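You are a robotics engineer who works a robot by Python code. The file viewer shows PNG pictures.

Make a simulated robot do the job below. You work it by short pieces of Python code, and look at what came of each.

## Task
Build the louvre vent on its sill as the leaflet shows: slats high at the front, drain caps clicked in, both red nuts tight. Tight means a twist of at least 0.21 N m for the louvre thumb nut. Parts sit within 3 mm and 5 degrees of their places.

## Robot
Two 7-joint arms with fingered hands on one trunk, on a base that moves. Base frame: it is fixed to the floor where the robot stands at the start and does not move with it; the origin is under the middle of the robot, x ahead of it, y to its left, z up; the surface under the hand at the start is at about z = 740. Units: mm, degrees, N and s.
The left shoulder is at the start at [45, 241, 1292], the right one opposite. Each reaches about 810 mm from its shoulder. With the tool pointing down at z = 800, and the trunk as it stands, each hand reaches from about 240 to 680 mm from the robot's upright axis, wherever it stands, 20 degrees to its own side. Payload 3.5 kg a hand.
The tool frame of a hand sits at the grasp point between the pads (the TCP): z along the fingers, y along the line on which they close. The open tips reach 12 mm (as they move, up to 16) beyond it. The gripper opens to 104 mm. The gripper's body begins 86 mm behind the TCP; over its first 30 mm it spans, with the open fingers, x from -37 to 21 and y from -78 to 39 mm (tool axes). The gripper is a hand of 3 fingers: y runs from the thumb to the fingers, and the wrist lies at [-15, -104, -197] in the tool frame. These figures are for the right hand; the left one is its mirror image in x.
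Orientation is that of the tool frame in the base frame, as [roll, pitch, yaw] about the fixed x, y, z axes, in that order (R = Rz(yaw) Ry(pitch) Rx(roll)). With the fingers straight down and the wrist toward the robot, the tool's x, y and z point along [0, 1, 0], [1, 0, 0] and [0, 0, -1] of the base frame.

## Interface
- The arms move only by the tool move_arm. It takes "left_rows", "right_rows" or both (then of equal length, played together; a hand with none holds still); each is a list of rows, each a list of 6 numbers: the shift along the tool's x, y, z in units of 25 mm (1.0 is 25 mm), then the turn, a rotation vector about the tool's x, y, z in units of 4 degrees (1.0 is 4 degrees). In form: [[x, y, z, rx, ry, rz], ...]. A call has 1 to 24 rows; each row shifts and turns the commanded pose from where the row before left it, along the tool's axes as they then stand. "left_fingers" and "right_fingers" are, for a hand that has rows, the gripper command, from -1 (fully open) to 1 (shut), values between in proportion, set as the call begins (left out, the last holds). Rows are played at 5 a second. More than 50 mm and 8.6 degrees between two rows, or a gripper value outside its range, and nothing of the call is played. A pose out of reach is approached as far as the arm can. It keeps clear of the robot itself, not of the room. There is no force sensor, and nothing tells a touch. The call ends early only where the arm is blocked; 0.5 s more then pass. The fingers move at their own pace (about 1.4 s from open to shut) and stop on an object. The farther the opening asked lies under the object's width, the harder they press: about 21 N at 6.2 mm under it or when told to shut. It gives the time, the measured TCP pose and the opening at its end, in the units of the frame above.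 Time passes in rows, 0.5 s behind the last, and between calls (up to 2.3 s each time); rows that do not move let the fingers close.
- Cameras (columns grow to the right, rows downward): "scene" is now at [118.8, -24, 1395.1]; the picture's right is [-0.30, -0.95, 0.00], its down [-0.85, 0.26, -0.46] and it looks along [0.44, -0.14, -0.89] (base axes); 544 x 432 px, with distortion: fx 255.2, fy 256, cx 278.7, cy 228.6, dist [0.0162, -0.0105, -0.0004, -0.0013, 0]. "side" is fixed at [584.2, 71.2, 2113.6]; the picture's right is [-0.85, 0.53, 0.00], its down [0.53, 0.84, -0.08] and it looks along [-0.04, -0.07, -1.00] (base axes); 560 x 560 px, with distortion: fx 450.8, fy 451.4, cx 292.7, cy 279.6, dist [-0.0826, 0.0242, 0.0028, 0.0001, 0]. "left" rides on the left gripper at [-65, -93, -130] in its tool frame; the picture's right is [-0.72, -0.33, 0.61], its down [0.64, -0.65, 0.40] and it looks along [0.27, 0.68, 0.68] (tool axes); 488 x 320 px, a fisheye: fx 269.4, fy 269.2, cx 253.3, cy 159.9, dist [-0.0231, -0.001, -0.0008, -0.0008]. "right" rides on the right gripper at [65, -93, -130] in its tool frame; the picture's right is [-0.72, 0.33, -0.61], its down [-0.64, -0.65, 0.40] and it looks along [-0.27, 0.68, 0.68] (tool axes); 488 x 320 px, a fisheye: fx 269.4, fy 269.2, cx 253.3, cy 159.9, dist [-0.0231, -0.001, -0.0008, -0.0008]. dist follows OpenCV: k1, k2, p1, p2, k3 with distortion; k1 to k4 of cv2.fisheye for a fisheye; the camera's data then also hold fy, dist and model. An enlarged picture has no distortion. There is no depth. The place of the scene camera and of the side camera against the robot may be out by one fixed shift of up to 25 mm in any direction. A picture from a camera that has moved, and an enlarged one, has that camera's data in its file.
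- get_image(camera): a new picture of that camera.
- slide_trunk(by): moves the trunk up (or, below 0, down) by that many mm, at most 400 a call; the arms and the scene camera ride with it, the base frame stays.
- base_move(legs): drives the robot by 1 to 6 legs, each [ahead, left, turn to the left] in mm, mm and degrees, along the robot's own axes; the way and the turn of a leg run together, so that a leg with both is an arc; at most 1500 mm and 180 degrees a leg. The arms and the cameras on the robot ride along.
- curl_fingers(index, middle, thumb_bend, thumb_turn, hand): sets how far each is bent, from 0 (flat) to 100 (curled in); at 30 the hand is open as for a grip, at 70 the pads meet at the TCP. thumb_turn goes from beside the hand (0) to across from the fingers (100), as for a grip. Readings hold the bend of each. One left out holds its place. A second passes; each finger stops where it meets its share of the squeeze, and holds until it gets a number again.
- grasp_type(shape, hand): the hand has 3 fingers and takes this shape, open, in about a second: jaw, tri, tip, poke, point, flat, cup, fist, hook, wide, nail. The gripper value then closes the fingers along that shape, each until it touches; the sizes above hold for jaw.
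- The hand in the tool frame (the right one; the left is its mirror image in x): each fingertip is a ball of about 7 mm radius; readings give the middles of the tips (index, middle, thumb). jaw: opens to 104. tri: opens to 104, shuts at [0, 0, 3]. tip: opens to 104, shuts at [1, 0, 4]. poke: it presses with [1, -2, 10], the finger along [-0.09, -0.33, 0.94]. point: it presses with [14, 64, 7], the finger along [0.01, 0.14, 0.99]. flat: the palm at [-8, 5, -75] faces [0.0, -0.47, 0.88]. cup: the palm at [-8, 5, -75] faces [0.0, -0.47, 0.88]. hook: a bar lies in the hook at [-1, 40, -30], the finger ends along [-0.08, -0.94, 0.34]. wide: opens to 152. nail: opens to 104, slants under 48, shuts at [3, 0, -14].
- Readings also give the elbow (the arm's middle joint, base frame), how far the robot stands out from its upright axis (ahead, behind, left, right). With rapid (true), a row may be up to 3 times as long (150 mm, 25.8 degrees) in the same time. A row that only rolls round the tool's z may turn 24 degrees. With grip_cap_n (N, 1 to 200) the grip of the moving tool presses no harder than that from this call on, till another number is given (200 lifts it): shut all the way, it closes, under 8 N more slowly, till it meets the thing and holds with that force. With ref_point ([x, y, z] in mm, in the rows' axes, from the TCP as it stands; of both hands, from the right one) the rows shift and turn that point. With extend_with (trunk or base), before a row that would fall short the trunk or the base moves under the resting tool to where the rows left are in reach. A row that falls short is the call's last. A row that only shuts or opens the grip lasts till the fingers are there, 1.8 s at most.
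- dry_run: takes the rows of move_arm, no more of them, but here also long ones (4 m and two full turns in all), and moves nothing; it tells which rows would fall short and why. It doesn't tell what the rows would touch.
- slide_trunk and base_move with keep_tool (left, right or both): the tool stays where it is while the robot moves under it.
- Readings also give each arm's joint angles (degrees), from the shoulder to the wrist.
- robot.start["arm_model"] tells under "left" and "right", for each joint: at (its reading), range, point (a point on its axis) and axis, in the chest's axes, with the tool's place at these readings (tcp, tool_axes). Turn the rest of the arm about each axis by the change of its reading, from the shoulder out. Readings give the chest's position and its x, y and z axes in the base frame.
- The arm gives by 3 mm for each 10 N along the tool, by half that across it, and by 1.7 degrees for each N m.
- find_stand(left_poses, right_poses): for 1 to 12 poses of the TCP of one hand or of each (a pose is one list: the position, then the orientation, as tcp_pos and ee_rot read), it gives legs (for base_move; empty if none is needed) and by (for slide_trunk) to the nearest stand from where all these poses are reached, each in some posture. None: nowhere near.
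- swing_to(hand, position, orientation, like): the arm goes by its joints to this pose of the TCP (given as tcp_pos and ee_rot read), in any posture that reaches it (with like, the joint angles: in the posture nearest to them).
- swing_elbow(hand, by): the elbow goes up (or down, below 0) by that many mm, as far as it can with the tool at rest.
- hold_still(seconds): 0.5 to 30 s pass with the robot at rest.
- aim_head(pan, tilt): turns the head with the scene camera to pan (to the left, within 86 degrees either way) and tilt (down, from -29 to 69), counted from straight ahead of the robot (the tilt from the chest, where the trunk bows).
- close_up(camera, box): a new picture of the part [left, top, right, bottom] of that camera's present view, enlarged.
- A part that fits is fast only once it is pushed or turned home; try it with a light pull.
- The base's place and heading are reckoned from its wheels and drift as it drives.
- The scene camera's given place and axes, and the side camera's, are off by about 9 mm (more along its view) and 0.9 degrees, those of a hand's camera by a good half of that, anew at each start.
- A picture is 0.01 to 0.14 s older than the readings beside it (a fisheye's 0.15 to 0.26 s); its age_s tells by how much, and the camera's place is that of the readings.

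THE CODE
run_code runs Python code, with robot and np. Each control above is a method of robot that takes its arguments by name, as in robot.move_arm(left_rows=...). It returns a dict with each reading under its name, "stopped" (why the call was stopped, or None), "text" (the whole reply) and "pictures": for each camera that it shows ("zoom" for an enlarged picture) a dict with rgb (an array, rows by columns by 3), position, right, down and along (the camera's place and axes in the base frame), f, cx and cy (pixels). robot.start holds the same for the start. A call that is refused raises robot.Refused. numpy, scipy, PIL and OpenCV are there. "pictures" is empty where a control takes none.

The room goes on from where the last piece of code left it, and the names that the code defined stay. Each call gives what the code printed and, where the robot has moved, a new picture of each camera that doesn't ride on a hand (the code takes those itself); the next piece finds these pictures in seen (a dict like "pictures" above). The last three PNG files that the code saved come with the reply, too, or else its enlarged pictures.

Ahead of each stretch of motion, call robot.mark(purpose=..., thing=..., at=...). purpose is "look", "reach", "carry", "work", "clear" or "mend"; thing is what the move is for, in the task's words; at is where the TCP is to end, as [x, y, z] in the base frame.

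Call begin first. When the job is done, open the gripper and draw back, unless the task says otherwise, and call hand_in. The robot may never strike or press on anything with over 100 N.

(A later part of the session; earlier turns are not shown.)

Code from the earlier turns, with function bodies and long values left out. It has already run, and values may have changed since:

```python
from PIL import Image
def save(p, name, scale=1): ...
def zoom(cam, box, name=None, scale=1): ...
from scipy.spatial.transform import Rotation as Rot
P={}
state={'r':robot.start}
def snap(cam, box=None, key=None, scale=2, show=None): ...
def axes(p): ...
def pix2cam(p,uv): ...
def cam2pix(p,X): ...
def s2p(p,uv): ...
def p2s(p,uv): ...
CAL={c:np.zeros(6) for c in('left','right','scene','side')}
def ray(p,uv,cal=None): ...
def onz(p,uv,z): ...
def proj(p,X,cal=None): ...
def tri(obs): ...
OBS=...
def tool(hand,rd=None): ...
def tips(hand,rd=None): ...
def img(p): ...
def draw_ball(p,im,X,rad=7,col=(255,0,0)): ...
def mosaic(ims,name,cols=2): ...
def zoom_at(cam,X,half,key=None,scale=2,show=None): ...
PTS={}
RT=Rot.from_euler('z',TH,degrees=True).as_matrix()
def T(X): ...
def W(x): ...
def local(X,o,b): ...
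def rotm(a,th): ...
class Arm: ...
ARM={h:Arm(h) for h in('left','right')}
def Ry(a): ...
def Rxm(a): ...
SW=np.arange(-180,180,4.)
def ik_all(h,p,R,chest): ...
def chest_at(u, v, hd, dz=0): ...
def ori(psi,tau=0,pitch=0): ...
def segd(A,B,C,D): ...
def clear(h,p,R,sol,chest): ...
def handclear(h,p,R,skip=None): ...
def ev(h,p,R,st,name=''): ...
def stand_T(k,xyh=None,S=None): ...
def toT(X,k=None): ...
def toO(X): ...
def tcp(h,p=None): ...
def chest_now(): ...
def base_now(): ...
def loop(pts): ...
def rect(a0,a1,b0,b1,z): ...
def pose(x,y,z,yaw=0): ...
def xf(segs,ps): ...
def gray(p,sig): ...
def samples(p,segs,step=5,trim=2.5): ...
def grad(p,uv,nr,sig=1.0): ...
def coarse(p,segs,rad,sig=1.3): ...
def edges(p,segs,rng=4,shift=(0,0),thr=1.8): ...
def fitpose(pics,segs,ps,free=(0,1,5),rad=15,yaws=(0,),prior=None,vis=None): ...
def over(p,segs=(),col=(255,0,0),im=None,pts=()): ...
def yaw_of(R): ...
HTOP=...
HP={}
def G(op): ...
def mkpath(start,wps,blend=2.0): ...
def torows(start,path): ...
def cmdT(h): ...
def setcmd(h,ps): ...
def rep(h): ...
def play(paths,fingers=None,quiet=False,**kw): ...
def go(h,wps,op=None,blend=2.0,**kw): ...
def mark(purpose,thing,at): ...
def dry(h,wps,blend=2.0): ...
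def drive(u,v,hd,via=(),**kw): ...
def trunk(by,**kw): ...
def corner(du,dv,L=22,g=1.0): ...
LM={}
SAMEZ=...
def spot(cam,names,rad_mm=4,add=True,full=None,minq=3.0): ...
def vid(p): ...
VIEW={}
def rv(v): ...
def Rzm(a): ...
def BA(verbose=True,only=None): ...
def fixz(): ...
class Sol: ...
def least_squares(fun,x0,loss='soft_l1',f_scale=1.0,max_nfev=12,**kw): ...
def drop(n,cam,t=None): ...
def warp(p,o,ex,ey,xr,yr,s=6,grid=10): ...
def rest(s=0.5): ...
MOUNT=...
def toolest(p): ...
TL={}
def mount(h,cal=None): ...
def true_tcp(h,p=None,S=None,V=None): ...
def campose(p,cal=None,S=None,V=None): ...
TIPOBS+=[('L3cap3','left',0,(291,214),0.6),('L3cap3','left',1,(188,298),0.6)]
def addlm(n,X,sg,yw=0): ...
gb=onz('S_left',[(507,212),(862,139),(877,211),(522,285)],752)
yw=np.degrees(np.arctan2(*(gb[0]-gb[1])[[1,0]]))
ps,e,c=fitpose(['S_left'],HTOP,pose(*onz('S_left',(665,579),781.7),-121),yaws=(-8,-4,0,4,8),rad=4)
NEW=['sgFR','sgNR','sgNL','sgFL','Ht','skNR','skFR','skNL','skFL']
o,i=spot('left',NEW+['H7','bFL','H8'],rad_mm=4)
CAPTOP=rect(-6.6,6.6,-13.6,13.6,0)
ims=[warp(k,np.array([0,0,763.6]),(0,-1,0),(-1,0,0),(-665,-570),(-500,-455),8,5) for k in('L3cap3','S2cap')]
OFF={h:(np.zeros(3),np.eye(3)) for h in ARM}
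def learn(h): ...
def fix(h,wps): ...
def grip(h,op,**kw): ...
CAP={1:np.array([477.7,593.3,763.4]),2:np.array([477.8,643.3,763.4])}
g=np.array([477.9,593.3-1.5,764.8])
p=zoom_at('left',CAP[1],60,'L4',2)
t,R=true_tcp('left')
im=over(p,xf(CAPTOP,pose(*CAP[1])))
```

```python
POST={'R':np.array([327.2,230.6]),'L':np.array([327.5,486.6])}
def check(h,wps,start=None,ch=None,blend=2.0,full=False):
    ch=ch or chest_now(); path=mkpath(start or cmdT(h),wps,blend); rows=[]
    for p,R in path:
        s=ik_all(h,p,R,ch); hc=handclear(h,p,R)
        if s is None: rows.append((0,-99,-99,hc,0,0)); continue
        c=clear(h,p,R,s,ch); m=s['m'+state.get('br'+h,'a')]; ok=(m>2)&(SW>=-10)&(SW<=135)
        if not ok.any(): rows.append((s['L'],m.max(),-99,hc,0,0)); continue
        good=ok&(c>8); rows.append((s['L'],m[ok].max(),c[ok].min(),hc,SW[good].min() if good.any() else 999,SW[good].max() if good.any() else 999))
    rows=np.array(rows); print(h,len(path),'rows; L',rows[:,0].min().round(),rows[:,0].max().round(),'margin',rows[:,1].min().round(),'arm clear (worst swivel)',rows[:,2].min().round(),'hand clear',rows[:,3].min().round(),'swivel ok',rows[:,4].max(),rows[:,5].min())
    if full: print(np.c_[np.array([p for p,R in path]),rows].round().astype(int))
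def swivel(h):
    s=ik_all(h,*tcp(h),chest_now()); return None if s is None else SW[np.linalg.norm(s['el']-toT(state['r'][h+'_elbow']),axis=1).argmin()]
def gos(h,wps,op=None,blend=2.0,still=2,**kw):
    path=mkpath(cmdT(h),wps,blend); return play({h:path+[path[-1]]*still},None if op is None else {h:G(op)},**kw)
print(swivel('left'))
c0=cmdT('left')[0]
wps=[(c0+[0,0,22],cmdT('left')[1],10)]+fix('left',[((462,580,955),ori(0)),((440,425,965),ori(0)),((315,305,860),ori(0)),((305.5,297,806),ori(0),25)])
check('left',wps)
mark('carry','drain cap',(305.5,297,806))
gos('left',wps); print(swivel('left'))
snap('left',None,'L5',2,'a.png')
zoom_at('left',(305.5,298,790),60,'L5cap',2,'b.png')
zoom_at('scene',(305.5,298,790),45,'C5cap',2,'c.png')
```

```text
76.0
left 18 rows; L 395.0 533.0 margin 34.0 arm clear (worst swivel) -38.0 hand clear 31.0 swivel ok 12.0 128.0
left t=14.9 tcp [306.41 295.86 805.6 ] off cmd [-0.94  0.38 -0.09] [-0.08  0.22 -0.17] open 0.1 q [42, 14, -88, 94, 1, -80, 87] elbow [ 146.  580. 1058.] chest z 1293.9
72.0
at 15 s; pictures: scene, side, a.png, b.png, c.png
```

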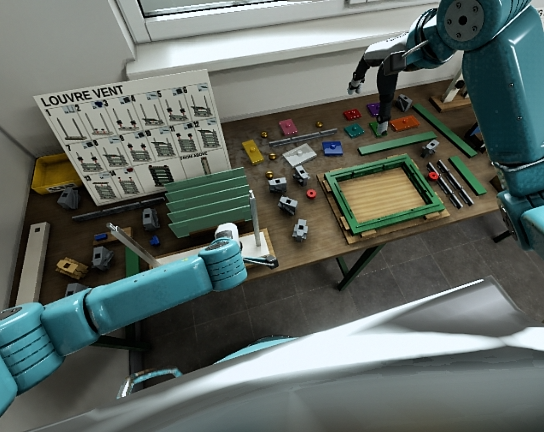

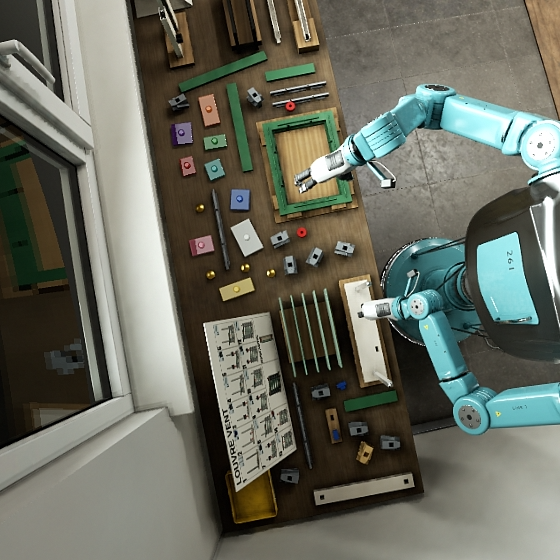

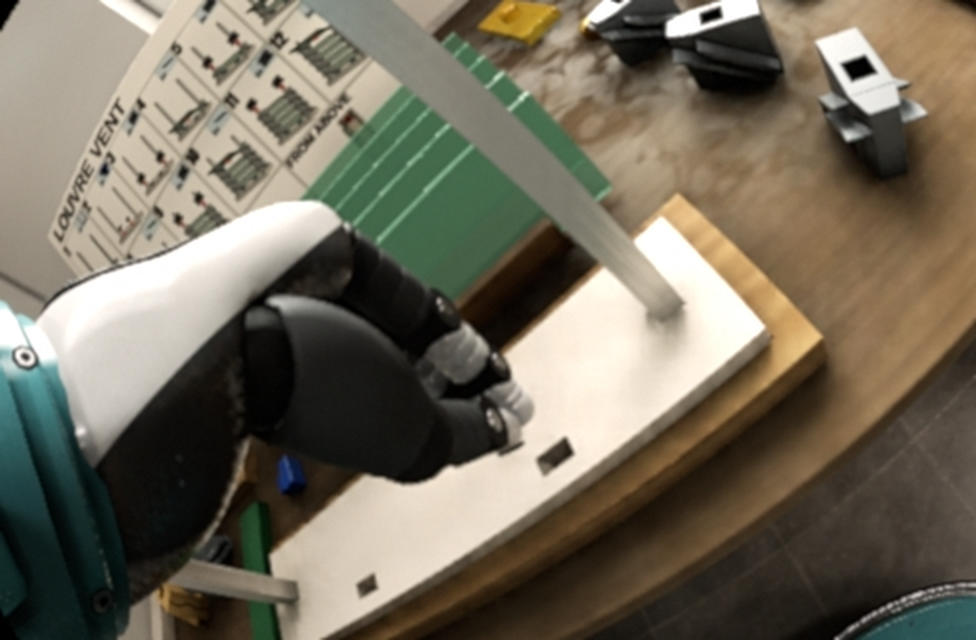

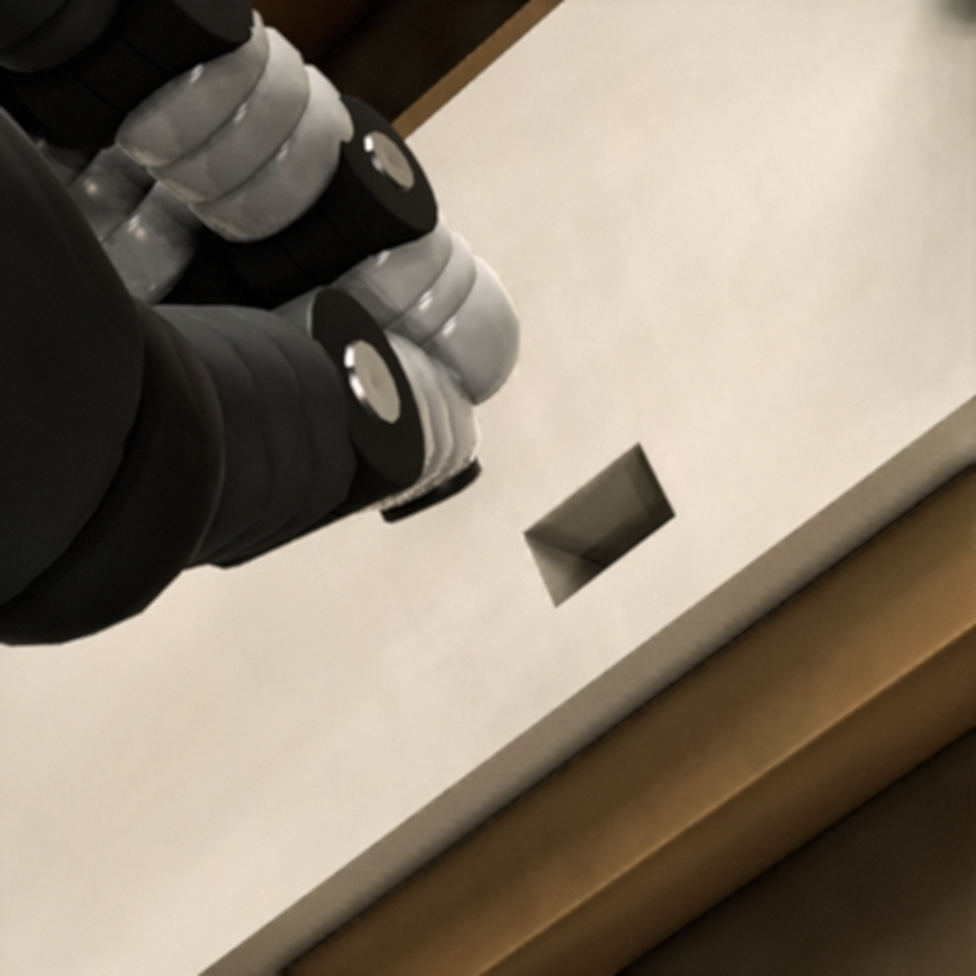

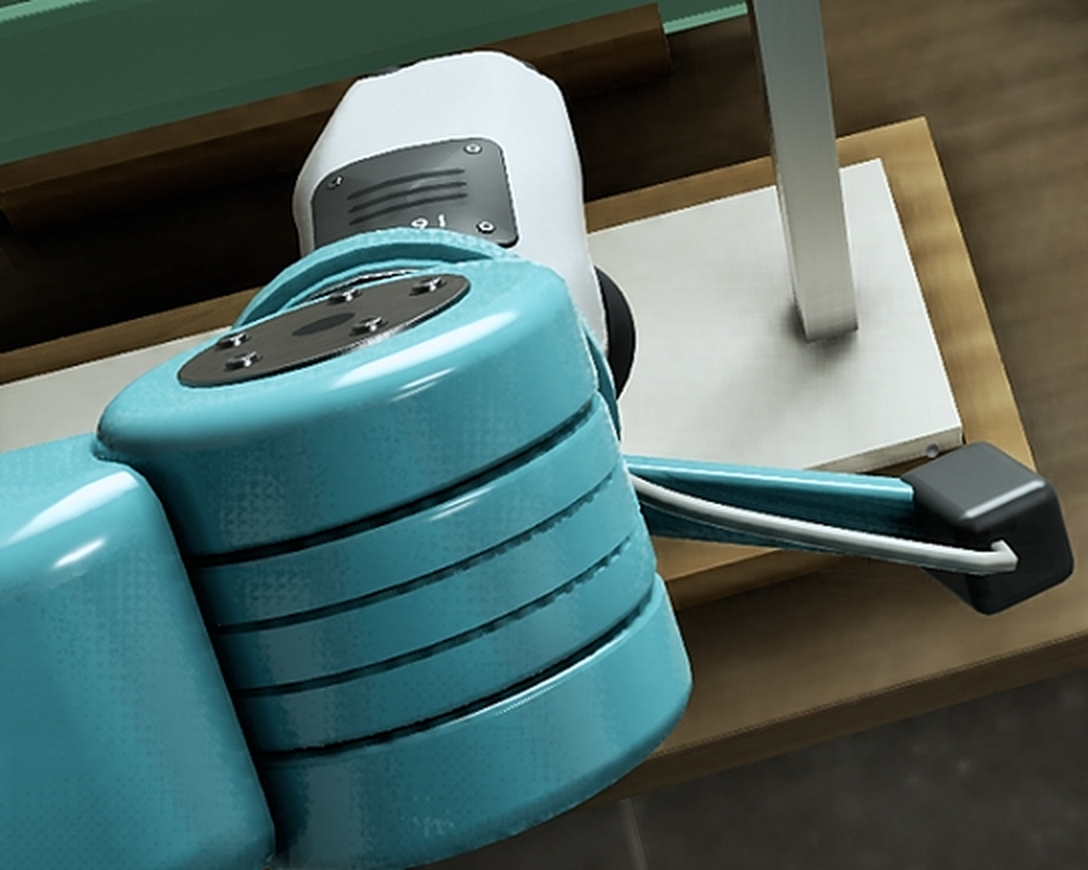

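```python
zoom_at('side',(440,520,750),30,'S5',2,'a.png')
zoom_at('scene',(440,520,750),30,'C5',2,'b.png')
zoom_at('left',(425,510,750),25,'L5c',2,'c.png')
print(state['r']['left_fingertips'],state['r']['left_bend'])
```

```text
[[-5.2, 5.5, 3.4], [10.9, 4.2, 3.6], [2.1, -0.3, 1.8]] [70.0, 71.0, 70.0, 100.0]
at 15 s; pictures: a.png, b.png, c.png
```

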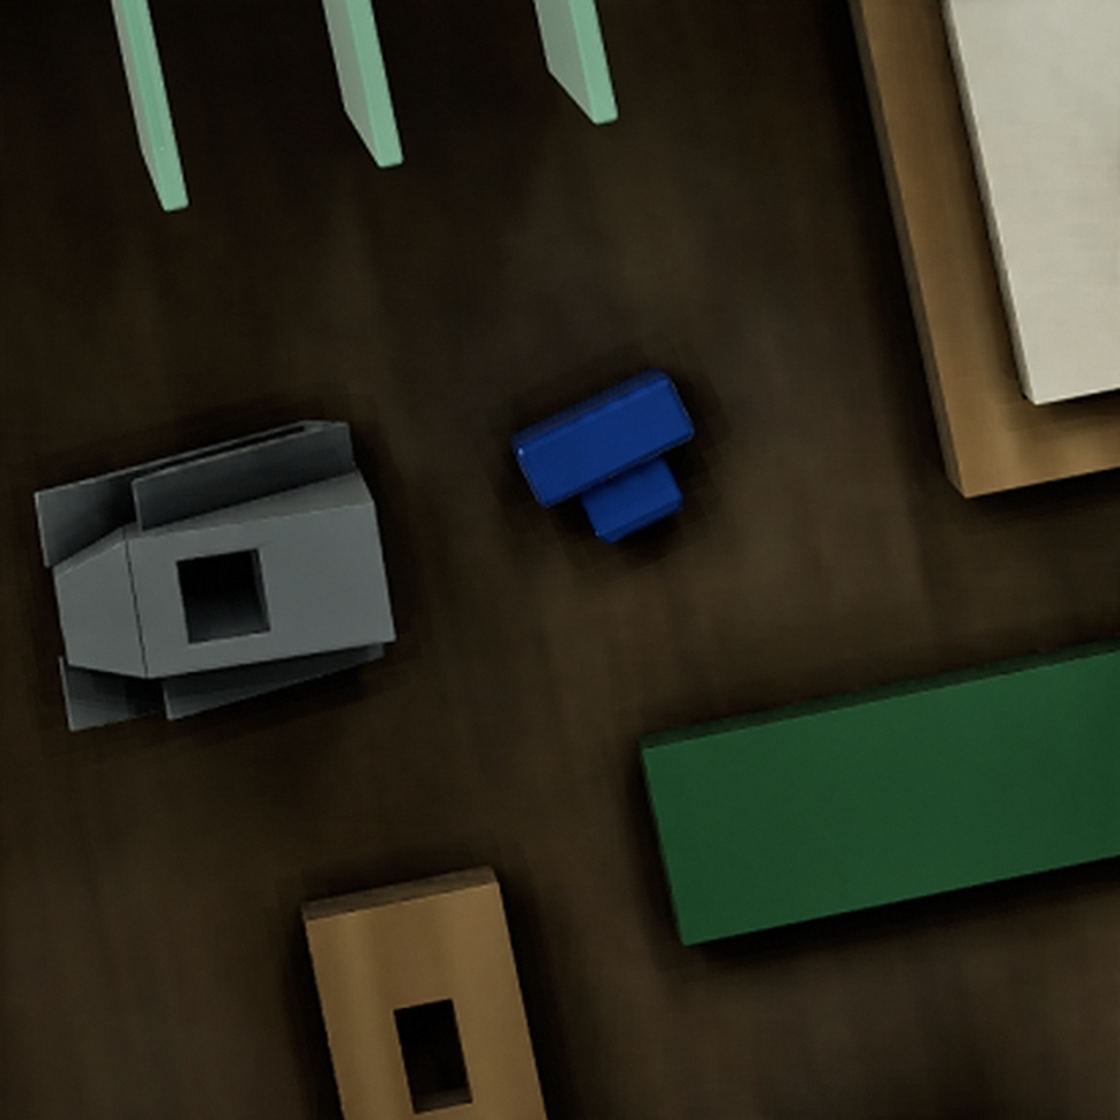

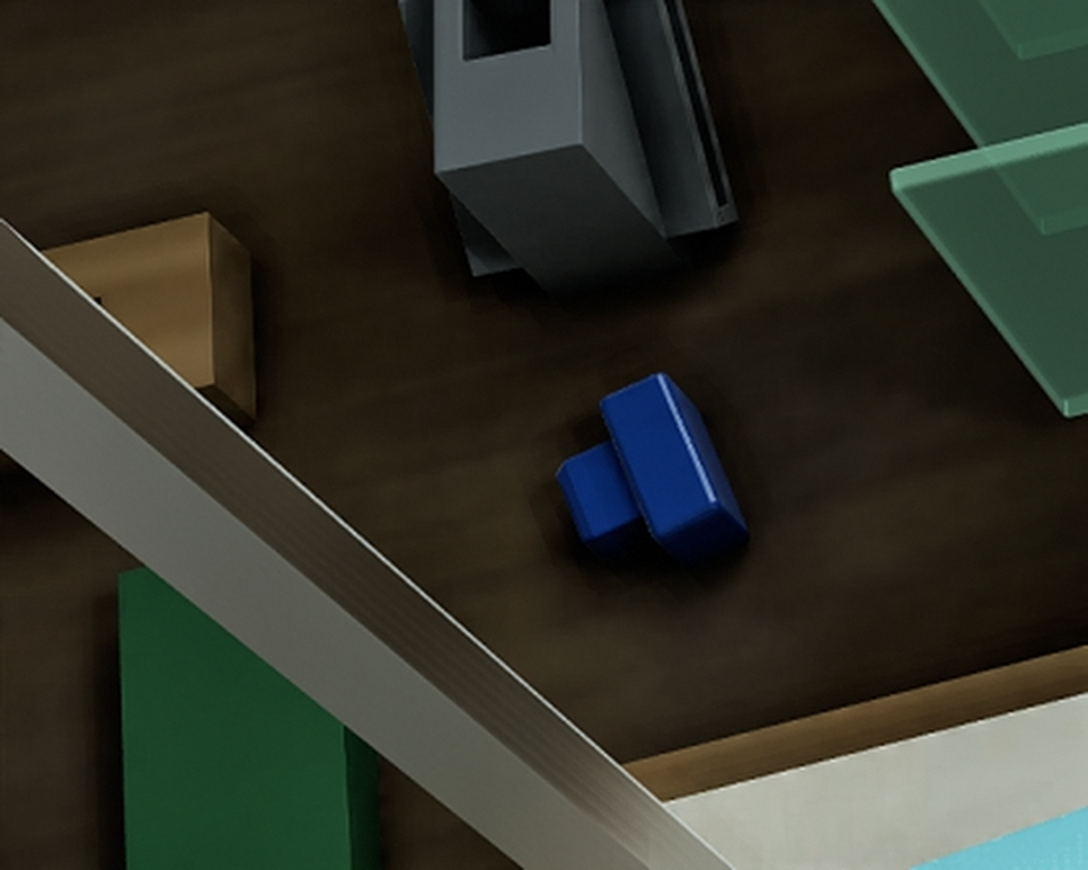

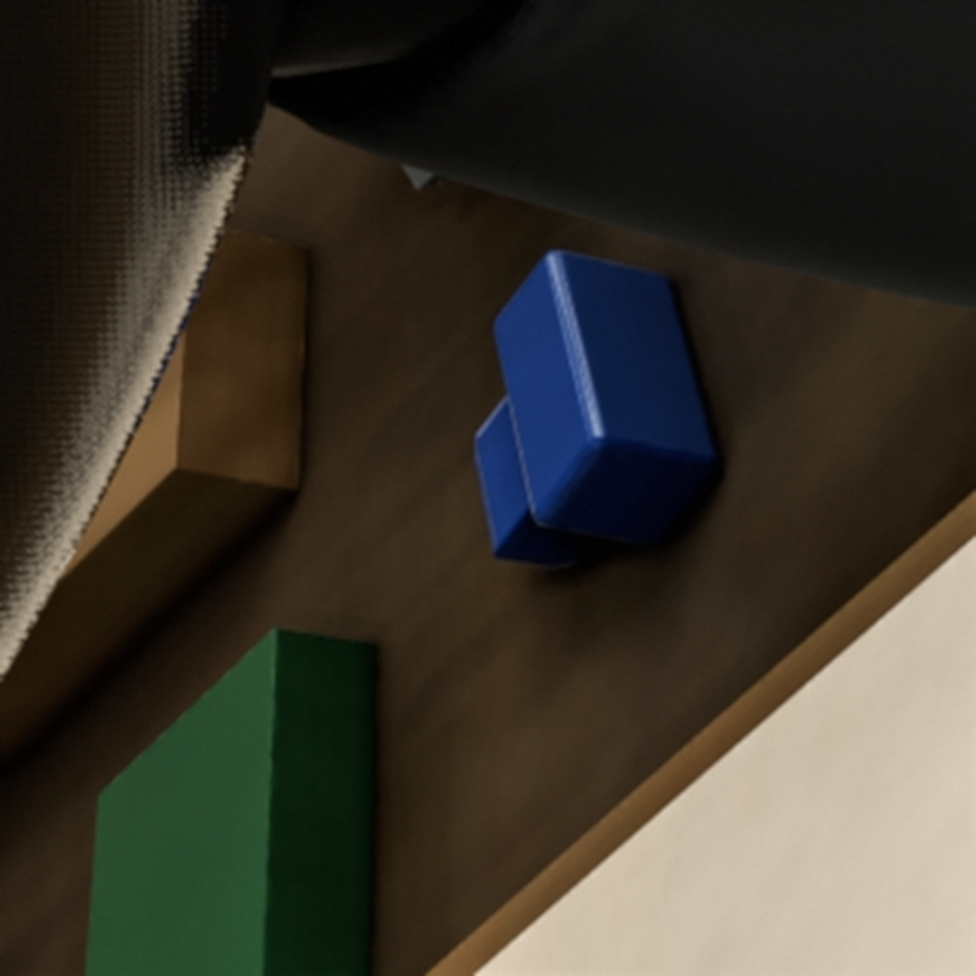

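```python
del OBS['H7']; old=PTS.pop('H7'); SAMEZ[0]=[n for n in SAMEZ[0]]
ps,e,c=fitpose(['S5'],HTOP,pose(*onz('S5',(224,595),781.4),180),yaws=(-4,0,4),rad=5); print('H7',ps[0],yaw_of(ps[1]),e); HP['H7']=ps; addlm('H7',ps[0],HTOP,yaw_of(ps[1]))
ims=[]
o,i=spot('left',['dR','dL','H1','H2','bFR','bNR','sgFR'],rad_mm=4); ims+=i
o,i=spot('scene',['H7','H1','H8','rN','H4'],rad_mm=3); ims+=i
o,i=spot('side',['H7'],rad_mm=3); ims+=i
mosaic(ims,'a.png',7)
BA(); fixz(); learn('left')
for n,ob in (('top far',{'S5':(517,450),'C5':(661,374),'L5c':(556,253)}),('top near',{'S5':(668,380),'C5':(717,503),'L5c':(599,440)}),('under near',{'S5':(694,433),'C5':(657,538),'L5c':(537,521)}),('under far',{'S5':(541,505),'C5':(601,405),'L5c':(495,324)}),
             ('stem far',{'S5':(596,533),'C5':(558,468),'L5c':(475,436)}),('stem near',{'S5':(682,494),'C5':(586,543),'L5c':(497,556)})):
    print(n,*tri(ob))
st=(*base_now(),0)
for nm,h,p,R in (('1 pick jaw','left',(431,503,751),ori(-75)),('X1 place','left',(300,625,751),ori(-105)),('X2 pick','left',(300,625,750),ori(-15,-45)),('X2 place','left',(305,418,785),ori(90,45)),
  ('Y1 pick','left',(431,503,751),ori(-75,-35)),('Y1 place','left',(325,390,780),ori(-90,-35)),('Y2 pick','right',(325,390,780),ori(0,-45)),('Y2 place','right',(305,298,785),ori(90,45))):
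    print(ev(h,p,R,st,nm))
```

```text
H7 [496.32 510.38 781.4 ] 177.34987767073608 0.14628002236220275
left {'dR': ([-1.0, 1.0], np.float64(20.5), 'ok'), 'dL': ([-1.0, 0.9], np.float64(17.6), 'ok'), 'H1': ([-1.0, 0.6], np.float64(16.7), 'ok'), 'bFR': ([-0.3, 0.5], np.float64(13.5), 'ok'), 'bNR': ([-0.6, 0.5], np.float64(17.5), 'ok'), 'sgFR': ([-1.3, -0.6], np.float64(9.3), 'ok')}
scene {'H7': ([0.3, -0.4], np.float64(19.1), 'ok'), 'H1': ([-0.1, -0.2], np.float64(21.5), 'ok'), 'H8': ([0.2, 0.0], np.float64(15.1), 'ok'), 'rN': ([3.1, -0.4], np.float64(0.2), 'BAD'), 'H4': ([0.1, 0.0], np.float64(29.0), 'ok')}
side {'H7': ([0.0, -0.1], np.float64(21.0), 'ok')}
{'left': [5.17, -0.08, -5.57, 0.18, 0.04, 0.14], 'right': [-0.24, -3.63, 0.56, 0.13, -0.2, 0.07], 'scene': [2.85, -0.51, -2.62, 0.79, 0.41, -0.62], 'side': [0.46, 3.28, -1.2, -0.18, -0.46, -0.33], 'shift': [-0.53, 1.63, 11.13]}
stand 1 [1.33 3.04 0.17]
('scene', 6.0) [-0.15  0.29  0.02 -0.02  0.    0.01]
('right', 6.0) [-0.11 -0.01 -0.15  0.06  0.04  0.03]
('scene', 8.6) [ 0.06  0.03 -0.12 -0.    0.01  0.02]
('left', 14.9) [ 0.27 -0.67  0.13  0.04 -0.06  0.  ]
('scene', 14.9) [ 0.02  0.11 -0.01 -0.    0.01  0.01]
('right', 0.0) [-0.18  0.34 -0.47  0.06  0.03 -0.  ]
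('left', 6.0) [-0.29 -0.05  0.29 -0.01  0.09 -0.01]
('left', 8.6) [ 0.24  0.04 -0.09 -0.01 -0.01 -0.02]
rms 0.37 [('gf', ('side', 0), 1.3), ('bFR', ('side', 0), 1.3), ('left0', ('left', 0.0), 1.5)]
left true-cmd [-1.41  0.37  0.03] [ 0.    0.22 -0.17]
top far [444.05 501.95 752.43] [0.06 0.13 0.09]
top near [418.14 495.27 753.19] [0.67 0.44 0.39]
under near [415.39 504.62 753.07] [0.3  0.2  0.24]
under far [441.76 511.35 752.59] [0.23 0.45 0.3 ]
stem far [433.81 518.46 750.45] [0.63 0.85 0.33]
stem near [418.92 515.13 750.5 ] [0.62 0.68 0.1 ]
1 pick jaw     L=576 hc=62 |a sw -140..116 best sw-12 m27 c44 q[44, 4, 16, 29, 32, -71, -101] |b sw -140..140 best sw0 m27 c48 q[43, 7, 4, 29, -137, 69, 82]
X1 place       L=546 hc=90 |a sw -104..124 best sw84 m49 c95 q[44, 45, -72, 52, 113, -66, -118] |b sw -140..140 best sw92 m50 c93 q[48, 45, -82, 52, -59, 63, 60]
X2 pick        L=441 hc=44 |a sw -28..132 best sw44 m51 c109 q[-3, 29, -35, 93, -41, -57, 33] |b sw -28..96 best sw44 m25 c109 q[-3, 29, -35, 93, 139, 57, -147]
X2 place       L=477 hc=78 |a sw -20..132 best sw120 m12 c55 q[61, -1, -135, 82, 34, -102, -138] |b sw -20..132 best sw32 m19 c27 q[10, 6, -59, 82, 134, 96, -15]
Y1 pick        L=508 hc=12 |a sw -136..136 best sw0 m26 c36 q[13, 3, 5, 70, 46, -49, -113] |b sw -136..136 best sw0 m26 c36 q[13, 3, 5, 70, -134, 49, 67]
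Y1 place       L=432 hc=30 |a sw -24..132 best sw16 m33 c46 q[-2, 10, -17, 96, 42, -50, -98] |b sw -24..132 best sw32 m28 c46 q[3, 20, -30, 96, -136, 41, 95]
Y2 pick        L=499 hc=31 |a sw -16..104 best sw52 m33 c49 q[25, 10, -68, 74, -12, -23, 102] |b sw -8..132 best sw104 m11 c49 q[55, 9, -117, 74, 153, 35, -14]
Y2 place       L=440 hc=22 |a sw -20..132 best sw76 m49 c93 q[35, 26, -90, 93, -21, -32, 10] |b sw -20..132 best sw116 m13 c93 q[63, 16, -130, 93, 151, 46, -126]
at 15 s; pictures: a.png
```

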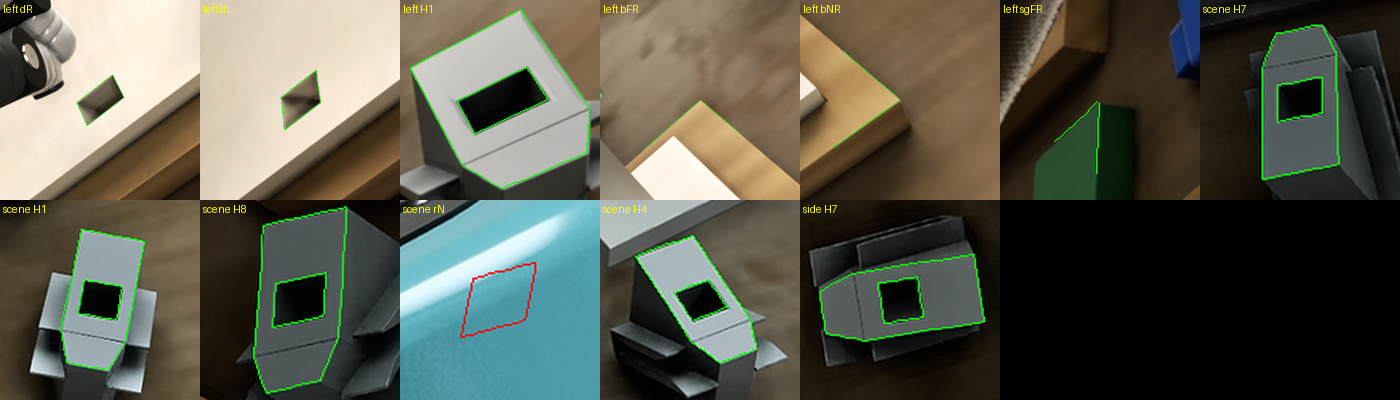

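```python
def shape(h,s):
    r=robot.grasp_type(shape=s,hand=h); state['r']=r; print(h,s,r['stopped'],r[h+'_opening'],r[h+'_fingertips'],r[h+'_bend']); return r
mark('reach','drain cap',(477.8,643.3,790))
shape('left','nail')
wps=fix('left',[((315,305,860),ori(0)),((440,425,965),ori(0)),((465,600,955),ori(0)),((477.8,641,800),ori(0))])
check('left',wps)
gos('left',wps,op=24)
print(state['r']['left_fingertips'],state['r']['left_bend'])
p=snap('left',[170,110,330,290],'L6',2); t,R=true_tcp('left'); print(t)
im=over(p,xf(CAPTOP,pose(*CAP[2])))
for X in state['r']['left_fingertips']: draw_ball(p,im,t+R@X)
im.save('a.png')
zoom_at('scene',t,45,'C6',2,'b.png')
```

```text
left nail None 95.9 [[-0.5, 54.4, 4.9], [8.9, -4.8, -45.7], [-0.5, -53.2, 3.8]] [33.0, 92.0, 33.0, 98.0]
left 15 rows; L 394.0 522.0 margin 35.0 arm clear (worst swivel) -37.0 hand clear 40.0 swivel ok 12.0 128.0
left t=19.4 tcp [477.6  642.92 799.4 ] off cmd [-1.61  2.29 -0.57] [0.1  0.12 0.15] open 23.8 q [48, 43, -71, 65, 40, -32, 39] elbow [ 133.  722. 1129.] chest z 1293.1
[[-2.9, 19.5, -14.4], [8.5, -3.8, -47.3], [-1.8, -20.3, -15.1]] [71.0, 93.0, 50.0, 100.0]
[477.6  642.92 799.4 ]
at 19 s; pictures: scene, side, a.png, b.png
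```

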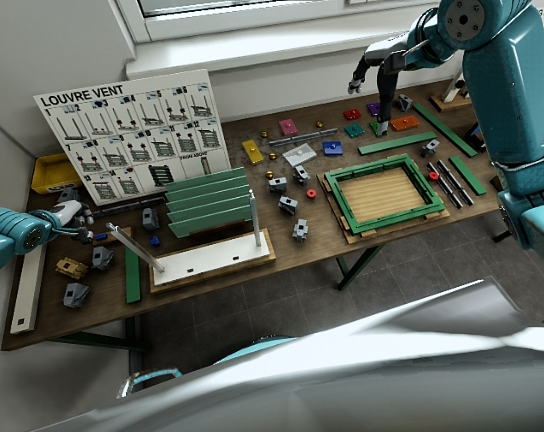

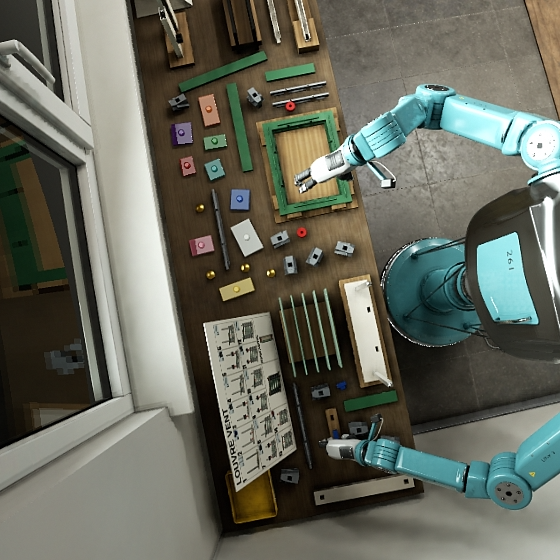

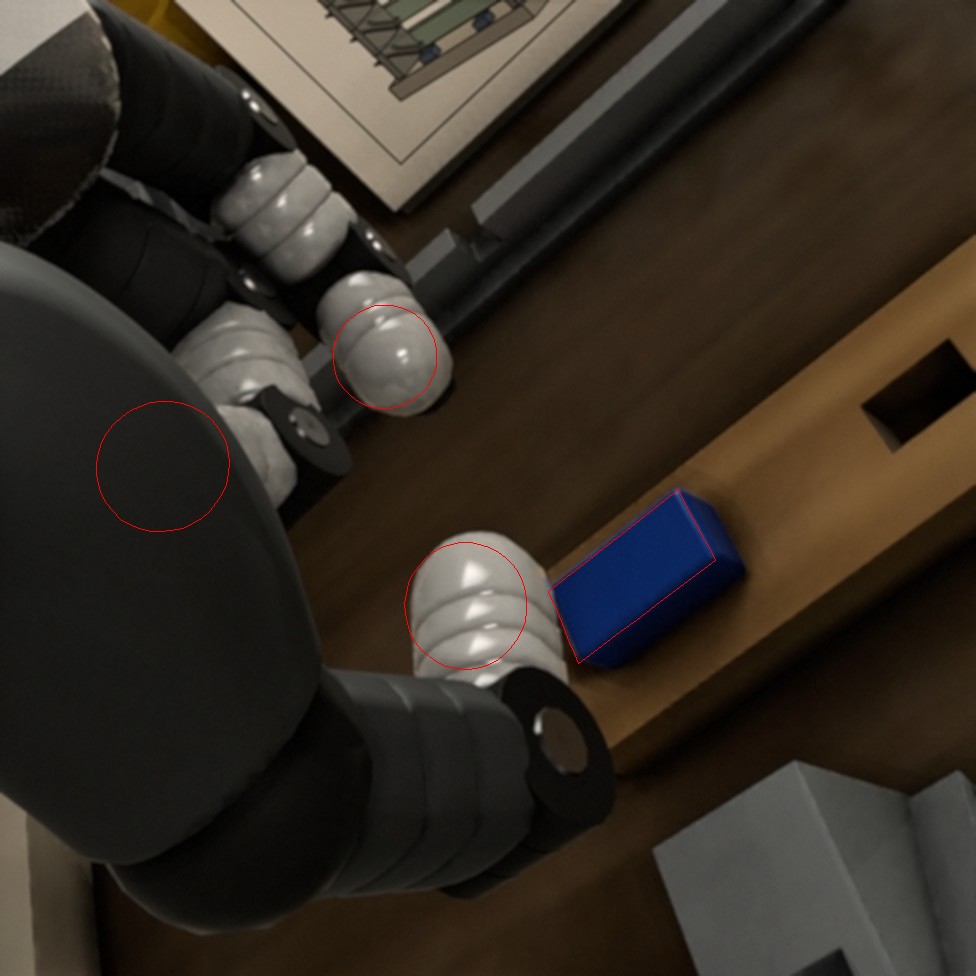

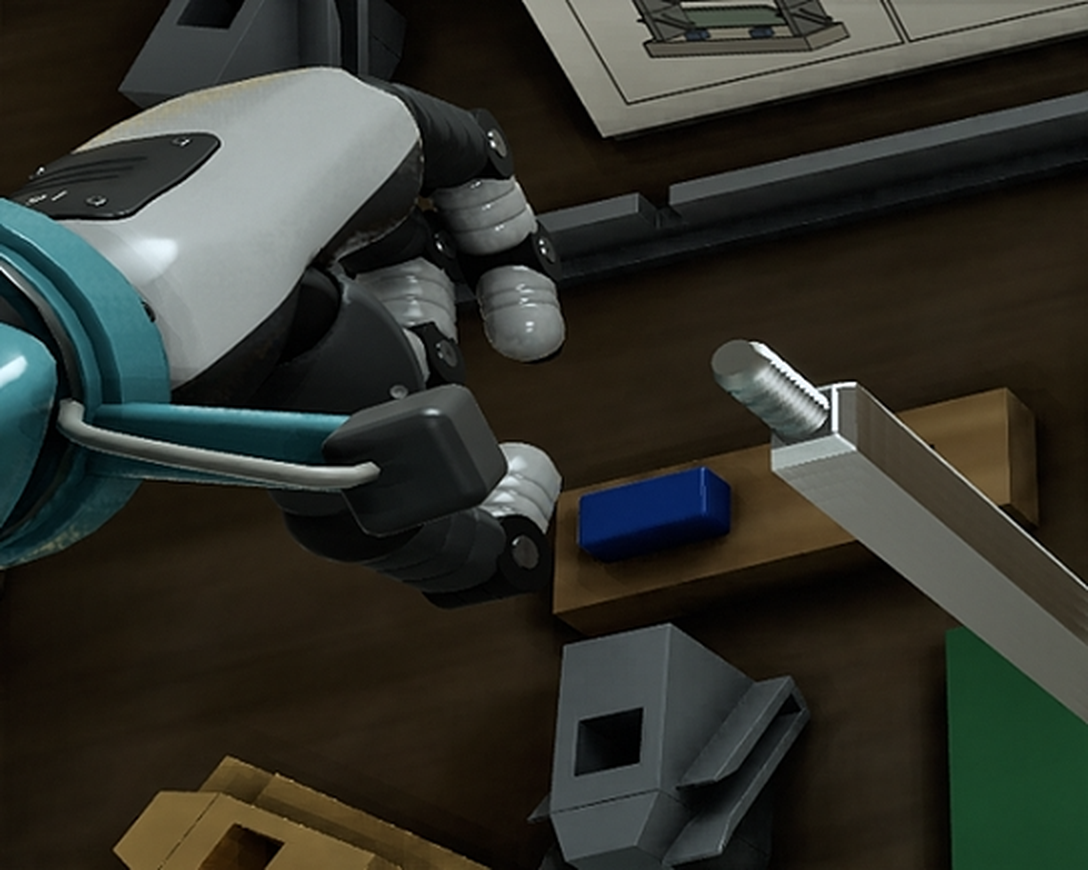

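```python
t,R=true_tcp('left',P['L6']); print(t)
for n,ob in (('thumb hinge',{'L6':(560,740),'C6':(524,552)}),('index DIP',{'L6':(374,242),'C6':(545,249)}),('index PIP',{'L6':(254,106),'C6':(495,142)}),('thumb tip',{'L6':(480,598),'C6':(523,481)}),('index tip',{'L6':(399,362),'C6':(528,325)})):
    X,e=tri(ob); print(n,R.T@(X-t),e)
o,ims=spot('left',['H8','skFR','skNL','H7','sgFL'],rad_mm=4); mosaic(ims,'a.png',5)
warp(snap('left',None,None,1),t+R@[-2,0,0],R[:,1],R[:,2],(-80,70),(-100,30),6).save('b.png')
```

```text
[477.05 642.28 798.72]
thumb hinge [-11.21 -44.8  -25.35] [0.27 0.27]
index DIP [ -8.53  36.17 -17.78] [0.12 0.12]
index PIP [ -9.89  51.15 -37.86] [0.14 0.14]
thumb tip [12.06 -2.08 10.65] [0.22 0.22]
index tip [ 0.08 24.35 -8.44] [0.19 0.19]
left {'H8': ([0.6, -0.5], np.float64(6.5), 'ok'), 'skFR': ([0.2, -0.3], np.float64(19.2), 'ok'), 'skNL': ([0.3, -5.2], np.float64(5.5), 'ok'), 'H7': ([0.2, 0.5], np.float64(17.6), 'ok'), 'sgFL': ([0.4, -0.2], np.float64(15.2), 'ok')}
at 19 s; pictures: a.png, b.png
```

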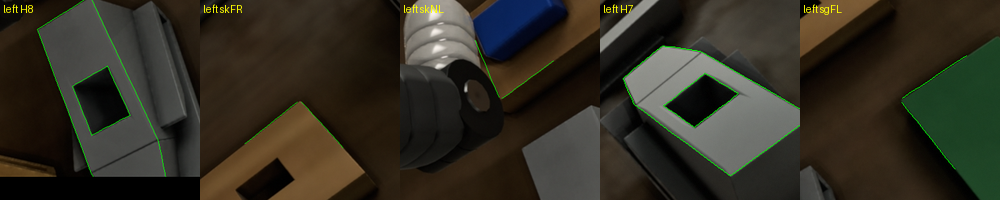

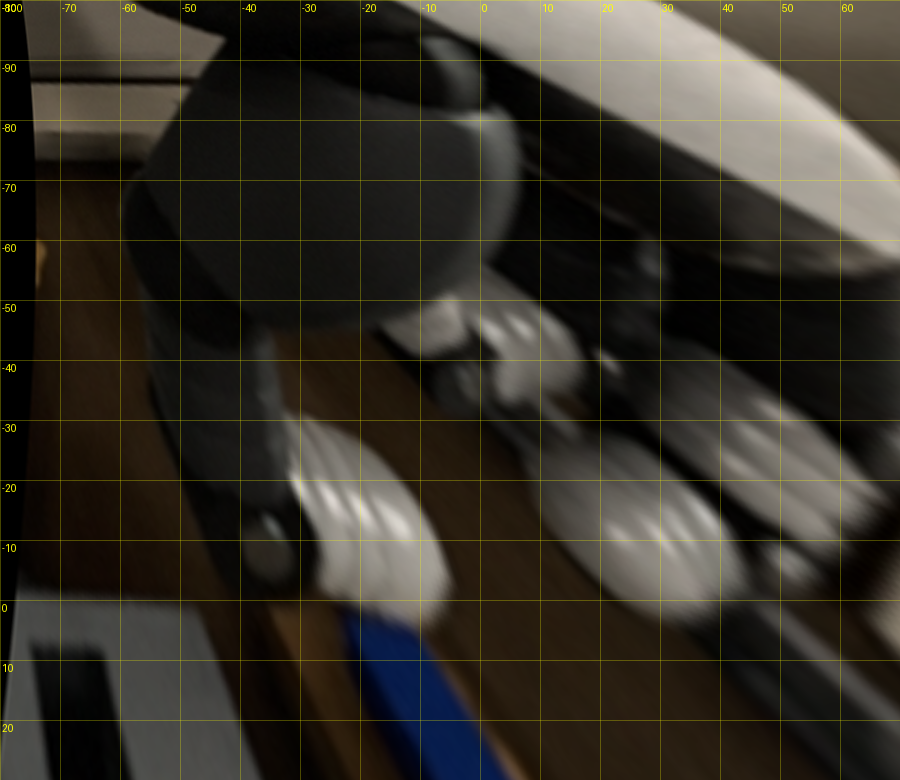

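```python
drop('skNL','left'); BA(only=[('left',state['r']['time_s'])]); learn('left')
g=np.array([477.9,643.3-1.8,763.6]); mark('reach','drain cap',g)
go('left',fix('left',[((477.9,641.5,806),ori(0),20)]),blend=1,quiet=True)
shape('left','jaw')
grip('left',24,quiet=True)
gos('left',fix('left',[(g+[0,0,14],ori(0),20),(g,ori(0),8)]),blend=1,still=1)
print(state['r']['left_fingertips'])
def look(h,names,rad=3,show=None,**kw):
    o,ims=spot(h,names,rad_mm=rad,**kw)
    if show and ims: mosaic(ims,show,8)
    if any(v[4] for v in o.values()): BA(False,only=[(h,state['r']['time_s'])])
    return ims
look('left',['H7','skFR','sgFL','H8'],show='b.png'); t,R=true_tcp('left'); print('true',t,'cmd',cmdT('left')[0])
zoom_at('left',CAP[2],45,'L7',2)
grip('left',0,grip_cap_n=5); print(state['r']['left_fingertips'])
zoom_at('left',CAP[2],45,'L8',2)
gos('left',[(cmdT('left')[0]+[0,0,5],cmdT('left')[1],3)],blend=1); print(state['r']['left_fingertips'])
box=[222,160,312,250]; snap('left',box,'L9',2)
rest(1.5); rep('left'); snap('left',box,'L10',2)
mosaic([Image.fromarray(P[k]['rgb']).resize((640,640),Image.LANCZOS) for k in('L7','L8','L9','L10')],'a.png')
```

```text
('left', 19.4) [-0.7   0.27  0.84 -0.04  0.   -0.1 ]
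rms 0.23 []
left true-cmd [-2.92  1.65 -0.41] [0.09 0.19 0.06]
left jaw None 95.4 [[-6.1, 57.9, 2.9], [12.2, 50.2, 4.8], [-0.6, -56.7, 1.6]] [31.0, 36.0, 32.0, 96.0]
left t=24.8 tcp [479.49 640.42 764.9 ] off cmd [-1.33  0.58  0.89] [ 0.29  0.19 -0.02] open 24.0 q [47, 38, -72, 54, 43, -25, 34] elbow [ 142.  697. 1114.] chest z 1293.0
[[-5.9, 18.6, 4.3], [11.0, 18.5, 3.5], [-0.3, -20.4, 3.4]]
left {'H7': ([-1.2, 0.7], np.float64(23.1), 'ok'), 'skFR': ([-1.1, -0.4], np.float64(16.6), 'ok'), 'sgFL': ([-0.7, -0.5], np.float64(12.0), 'ok'), 'H8': ([-0.5, -0.9], np.float64(6.3), 'ok')}
true [479.12 641.83 765.27] cmd [480.82 639.85 764.01]
left t=25.7 tcp [481.34 641.75 766.2 ] off cmd [0.52 1.91 2.19] [ 0.18 -0.01  0.08] open 14.4 q [47, 38, -72, 54, 43, -25, 34] elbow [ 142.  697. 1114.] chest z 1293.1
[[-6.2, 12.6, 5.0], [11.1, 15.7, 4.4], [-0.3, -15.7, 2.9]]
left t=27.0 tcp [479.43 641.15 768.3 ] off cmd [-1.38  1.3  -0.71] [ 0.09  0.09 -0.12] open 11.9 q [47, 39, -71, 56, 43, -26, 35] elbow [ 143.  703. 1115.] chest z 1293.0
[[-6.1, 13.1, 3.7], [11.4, 13.8, 4.1], [0.3, -12.7, 2.4]]
left t=28.5 tcp [479.49 641.28 768.4 ] off cmd [-1.33  1.43 -0.61] [ 0.09  0.09 -0.12] open 11.9 q [47, 39, -71, 56, 43, -26, 35] elbow [ 139.  702. 1115.] chest z 1293.0
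at 29 s; pictures: scene, side, b.png, a.png
```

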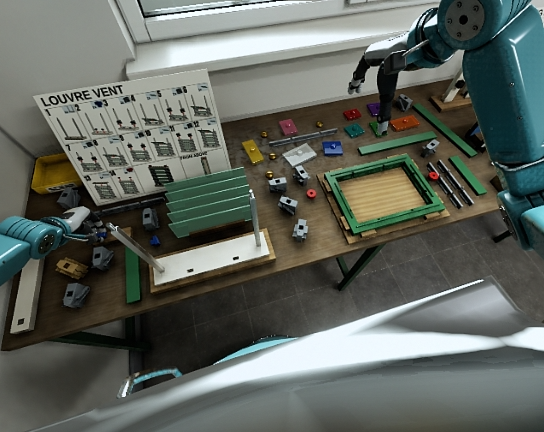

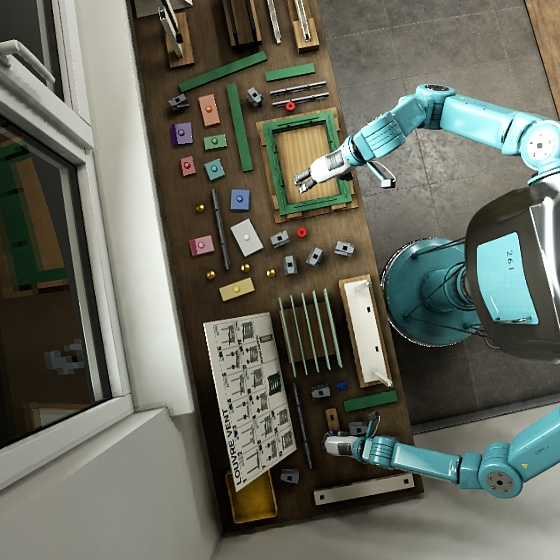

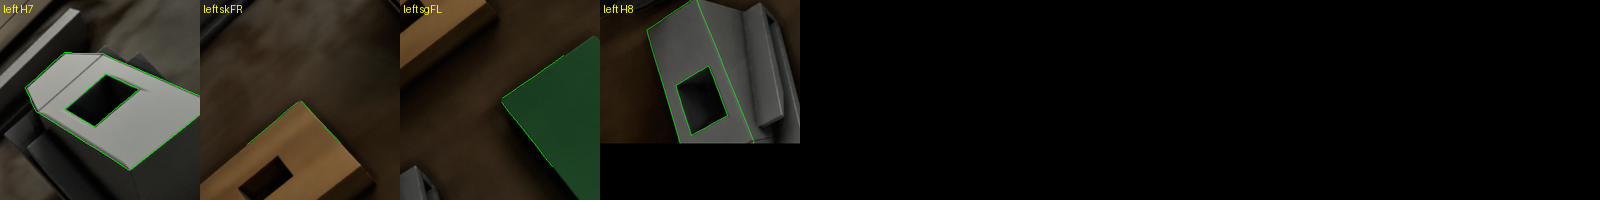

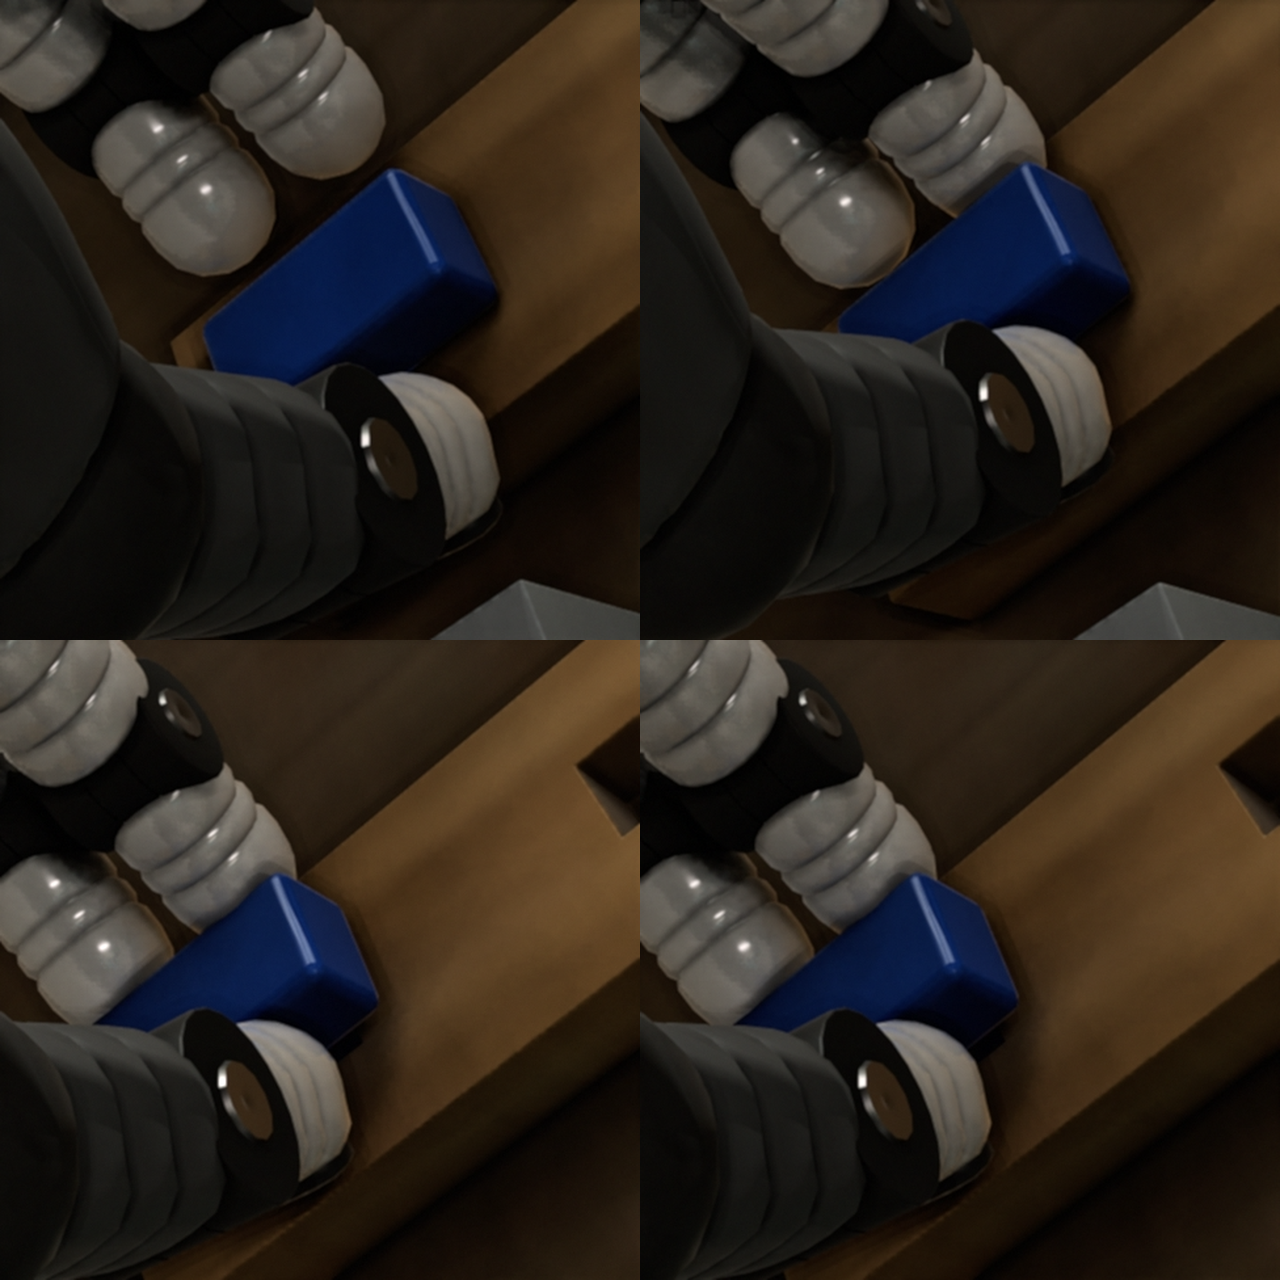

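```python
t,R=true_tcp('left',P['L10']); print(t)
c0,Rc=cmdT('left'); mark('carry','drain cap',(305.4,417,803))
gos('left',[(c0+[0,0,14],Rc,7)],blend=1,still=1)
snap('left',box,'L11',2)
d=np.abs(P['L11']['rgb'][180:300,120:290].astype(float)-P['L10']['rgb'][180:300,120:290]).mean(); print('diff',d,state['r']['left_opening'])
def blue(p):
    a=p['rgb'].astype(float); return (a[...,2]>1.6*a[...,0]+6)&(a[...,2]>1.25*a[...,1]+3)
b0,b1=blue(P['L10']),blue(P['L11']); print(b0.sum(),b1.sum(),(b0&b1).sum())
mosaic([Image.fromarray(P[k]['rgb']).resize((640,640),Image.LANCZOS) for k in('L10','L11')],'a.png')
if (b0&b1).sum()>0.93*b0.sum():
    wps=fix('left',[((465,610,955),ori(0)),((435,425,965),ori(0)),((315,412,860),ori(0)),((305.4,417,803),ori(0),25)])
    check('left',wps); gos('left',wps)
    snap('left',box,'L12',2,'b.png'); snap('left',None,'L12f',2,'c.png')
```

```text
[478.79 641.92 768.36]
left t=29.4 tcp [479.42 641.47 783.9 ] off cmd [-1.4   1.62  0.89] [ 0.08 -0.01 -0.12] open 11.1 q [49, 41, -73, 59, 42, -28, 38] elbow [ 142.  709. 1122.] chest z 1293.2
diff 7.445114379084967 11.1
14028 14629 13301
left 16 rows; L 364.0 525.0 margin 30.0 arm clear (worst swivel) -1.0 hand clear 19.0 swivel ok -4.0 124.0
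left t=33.1 tcp [307.13 416.09 802.6 ] off cmd [-1.18  0.74 -0.81] [ 0.09  0.09 -0.12] open 11.0 q [38, 35, -84, 107, 1, -71, 84] elbow [ 111.  686. 1078.] chest z 1293.3
at 33 s; pictures: scene, side, a.png, b.png, c.png
```

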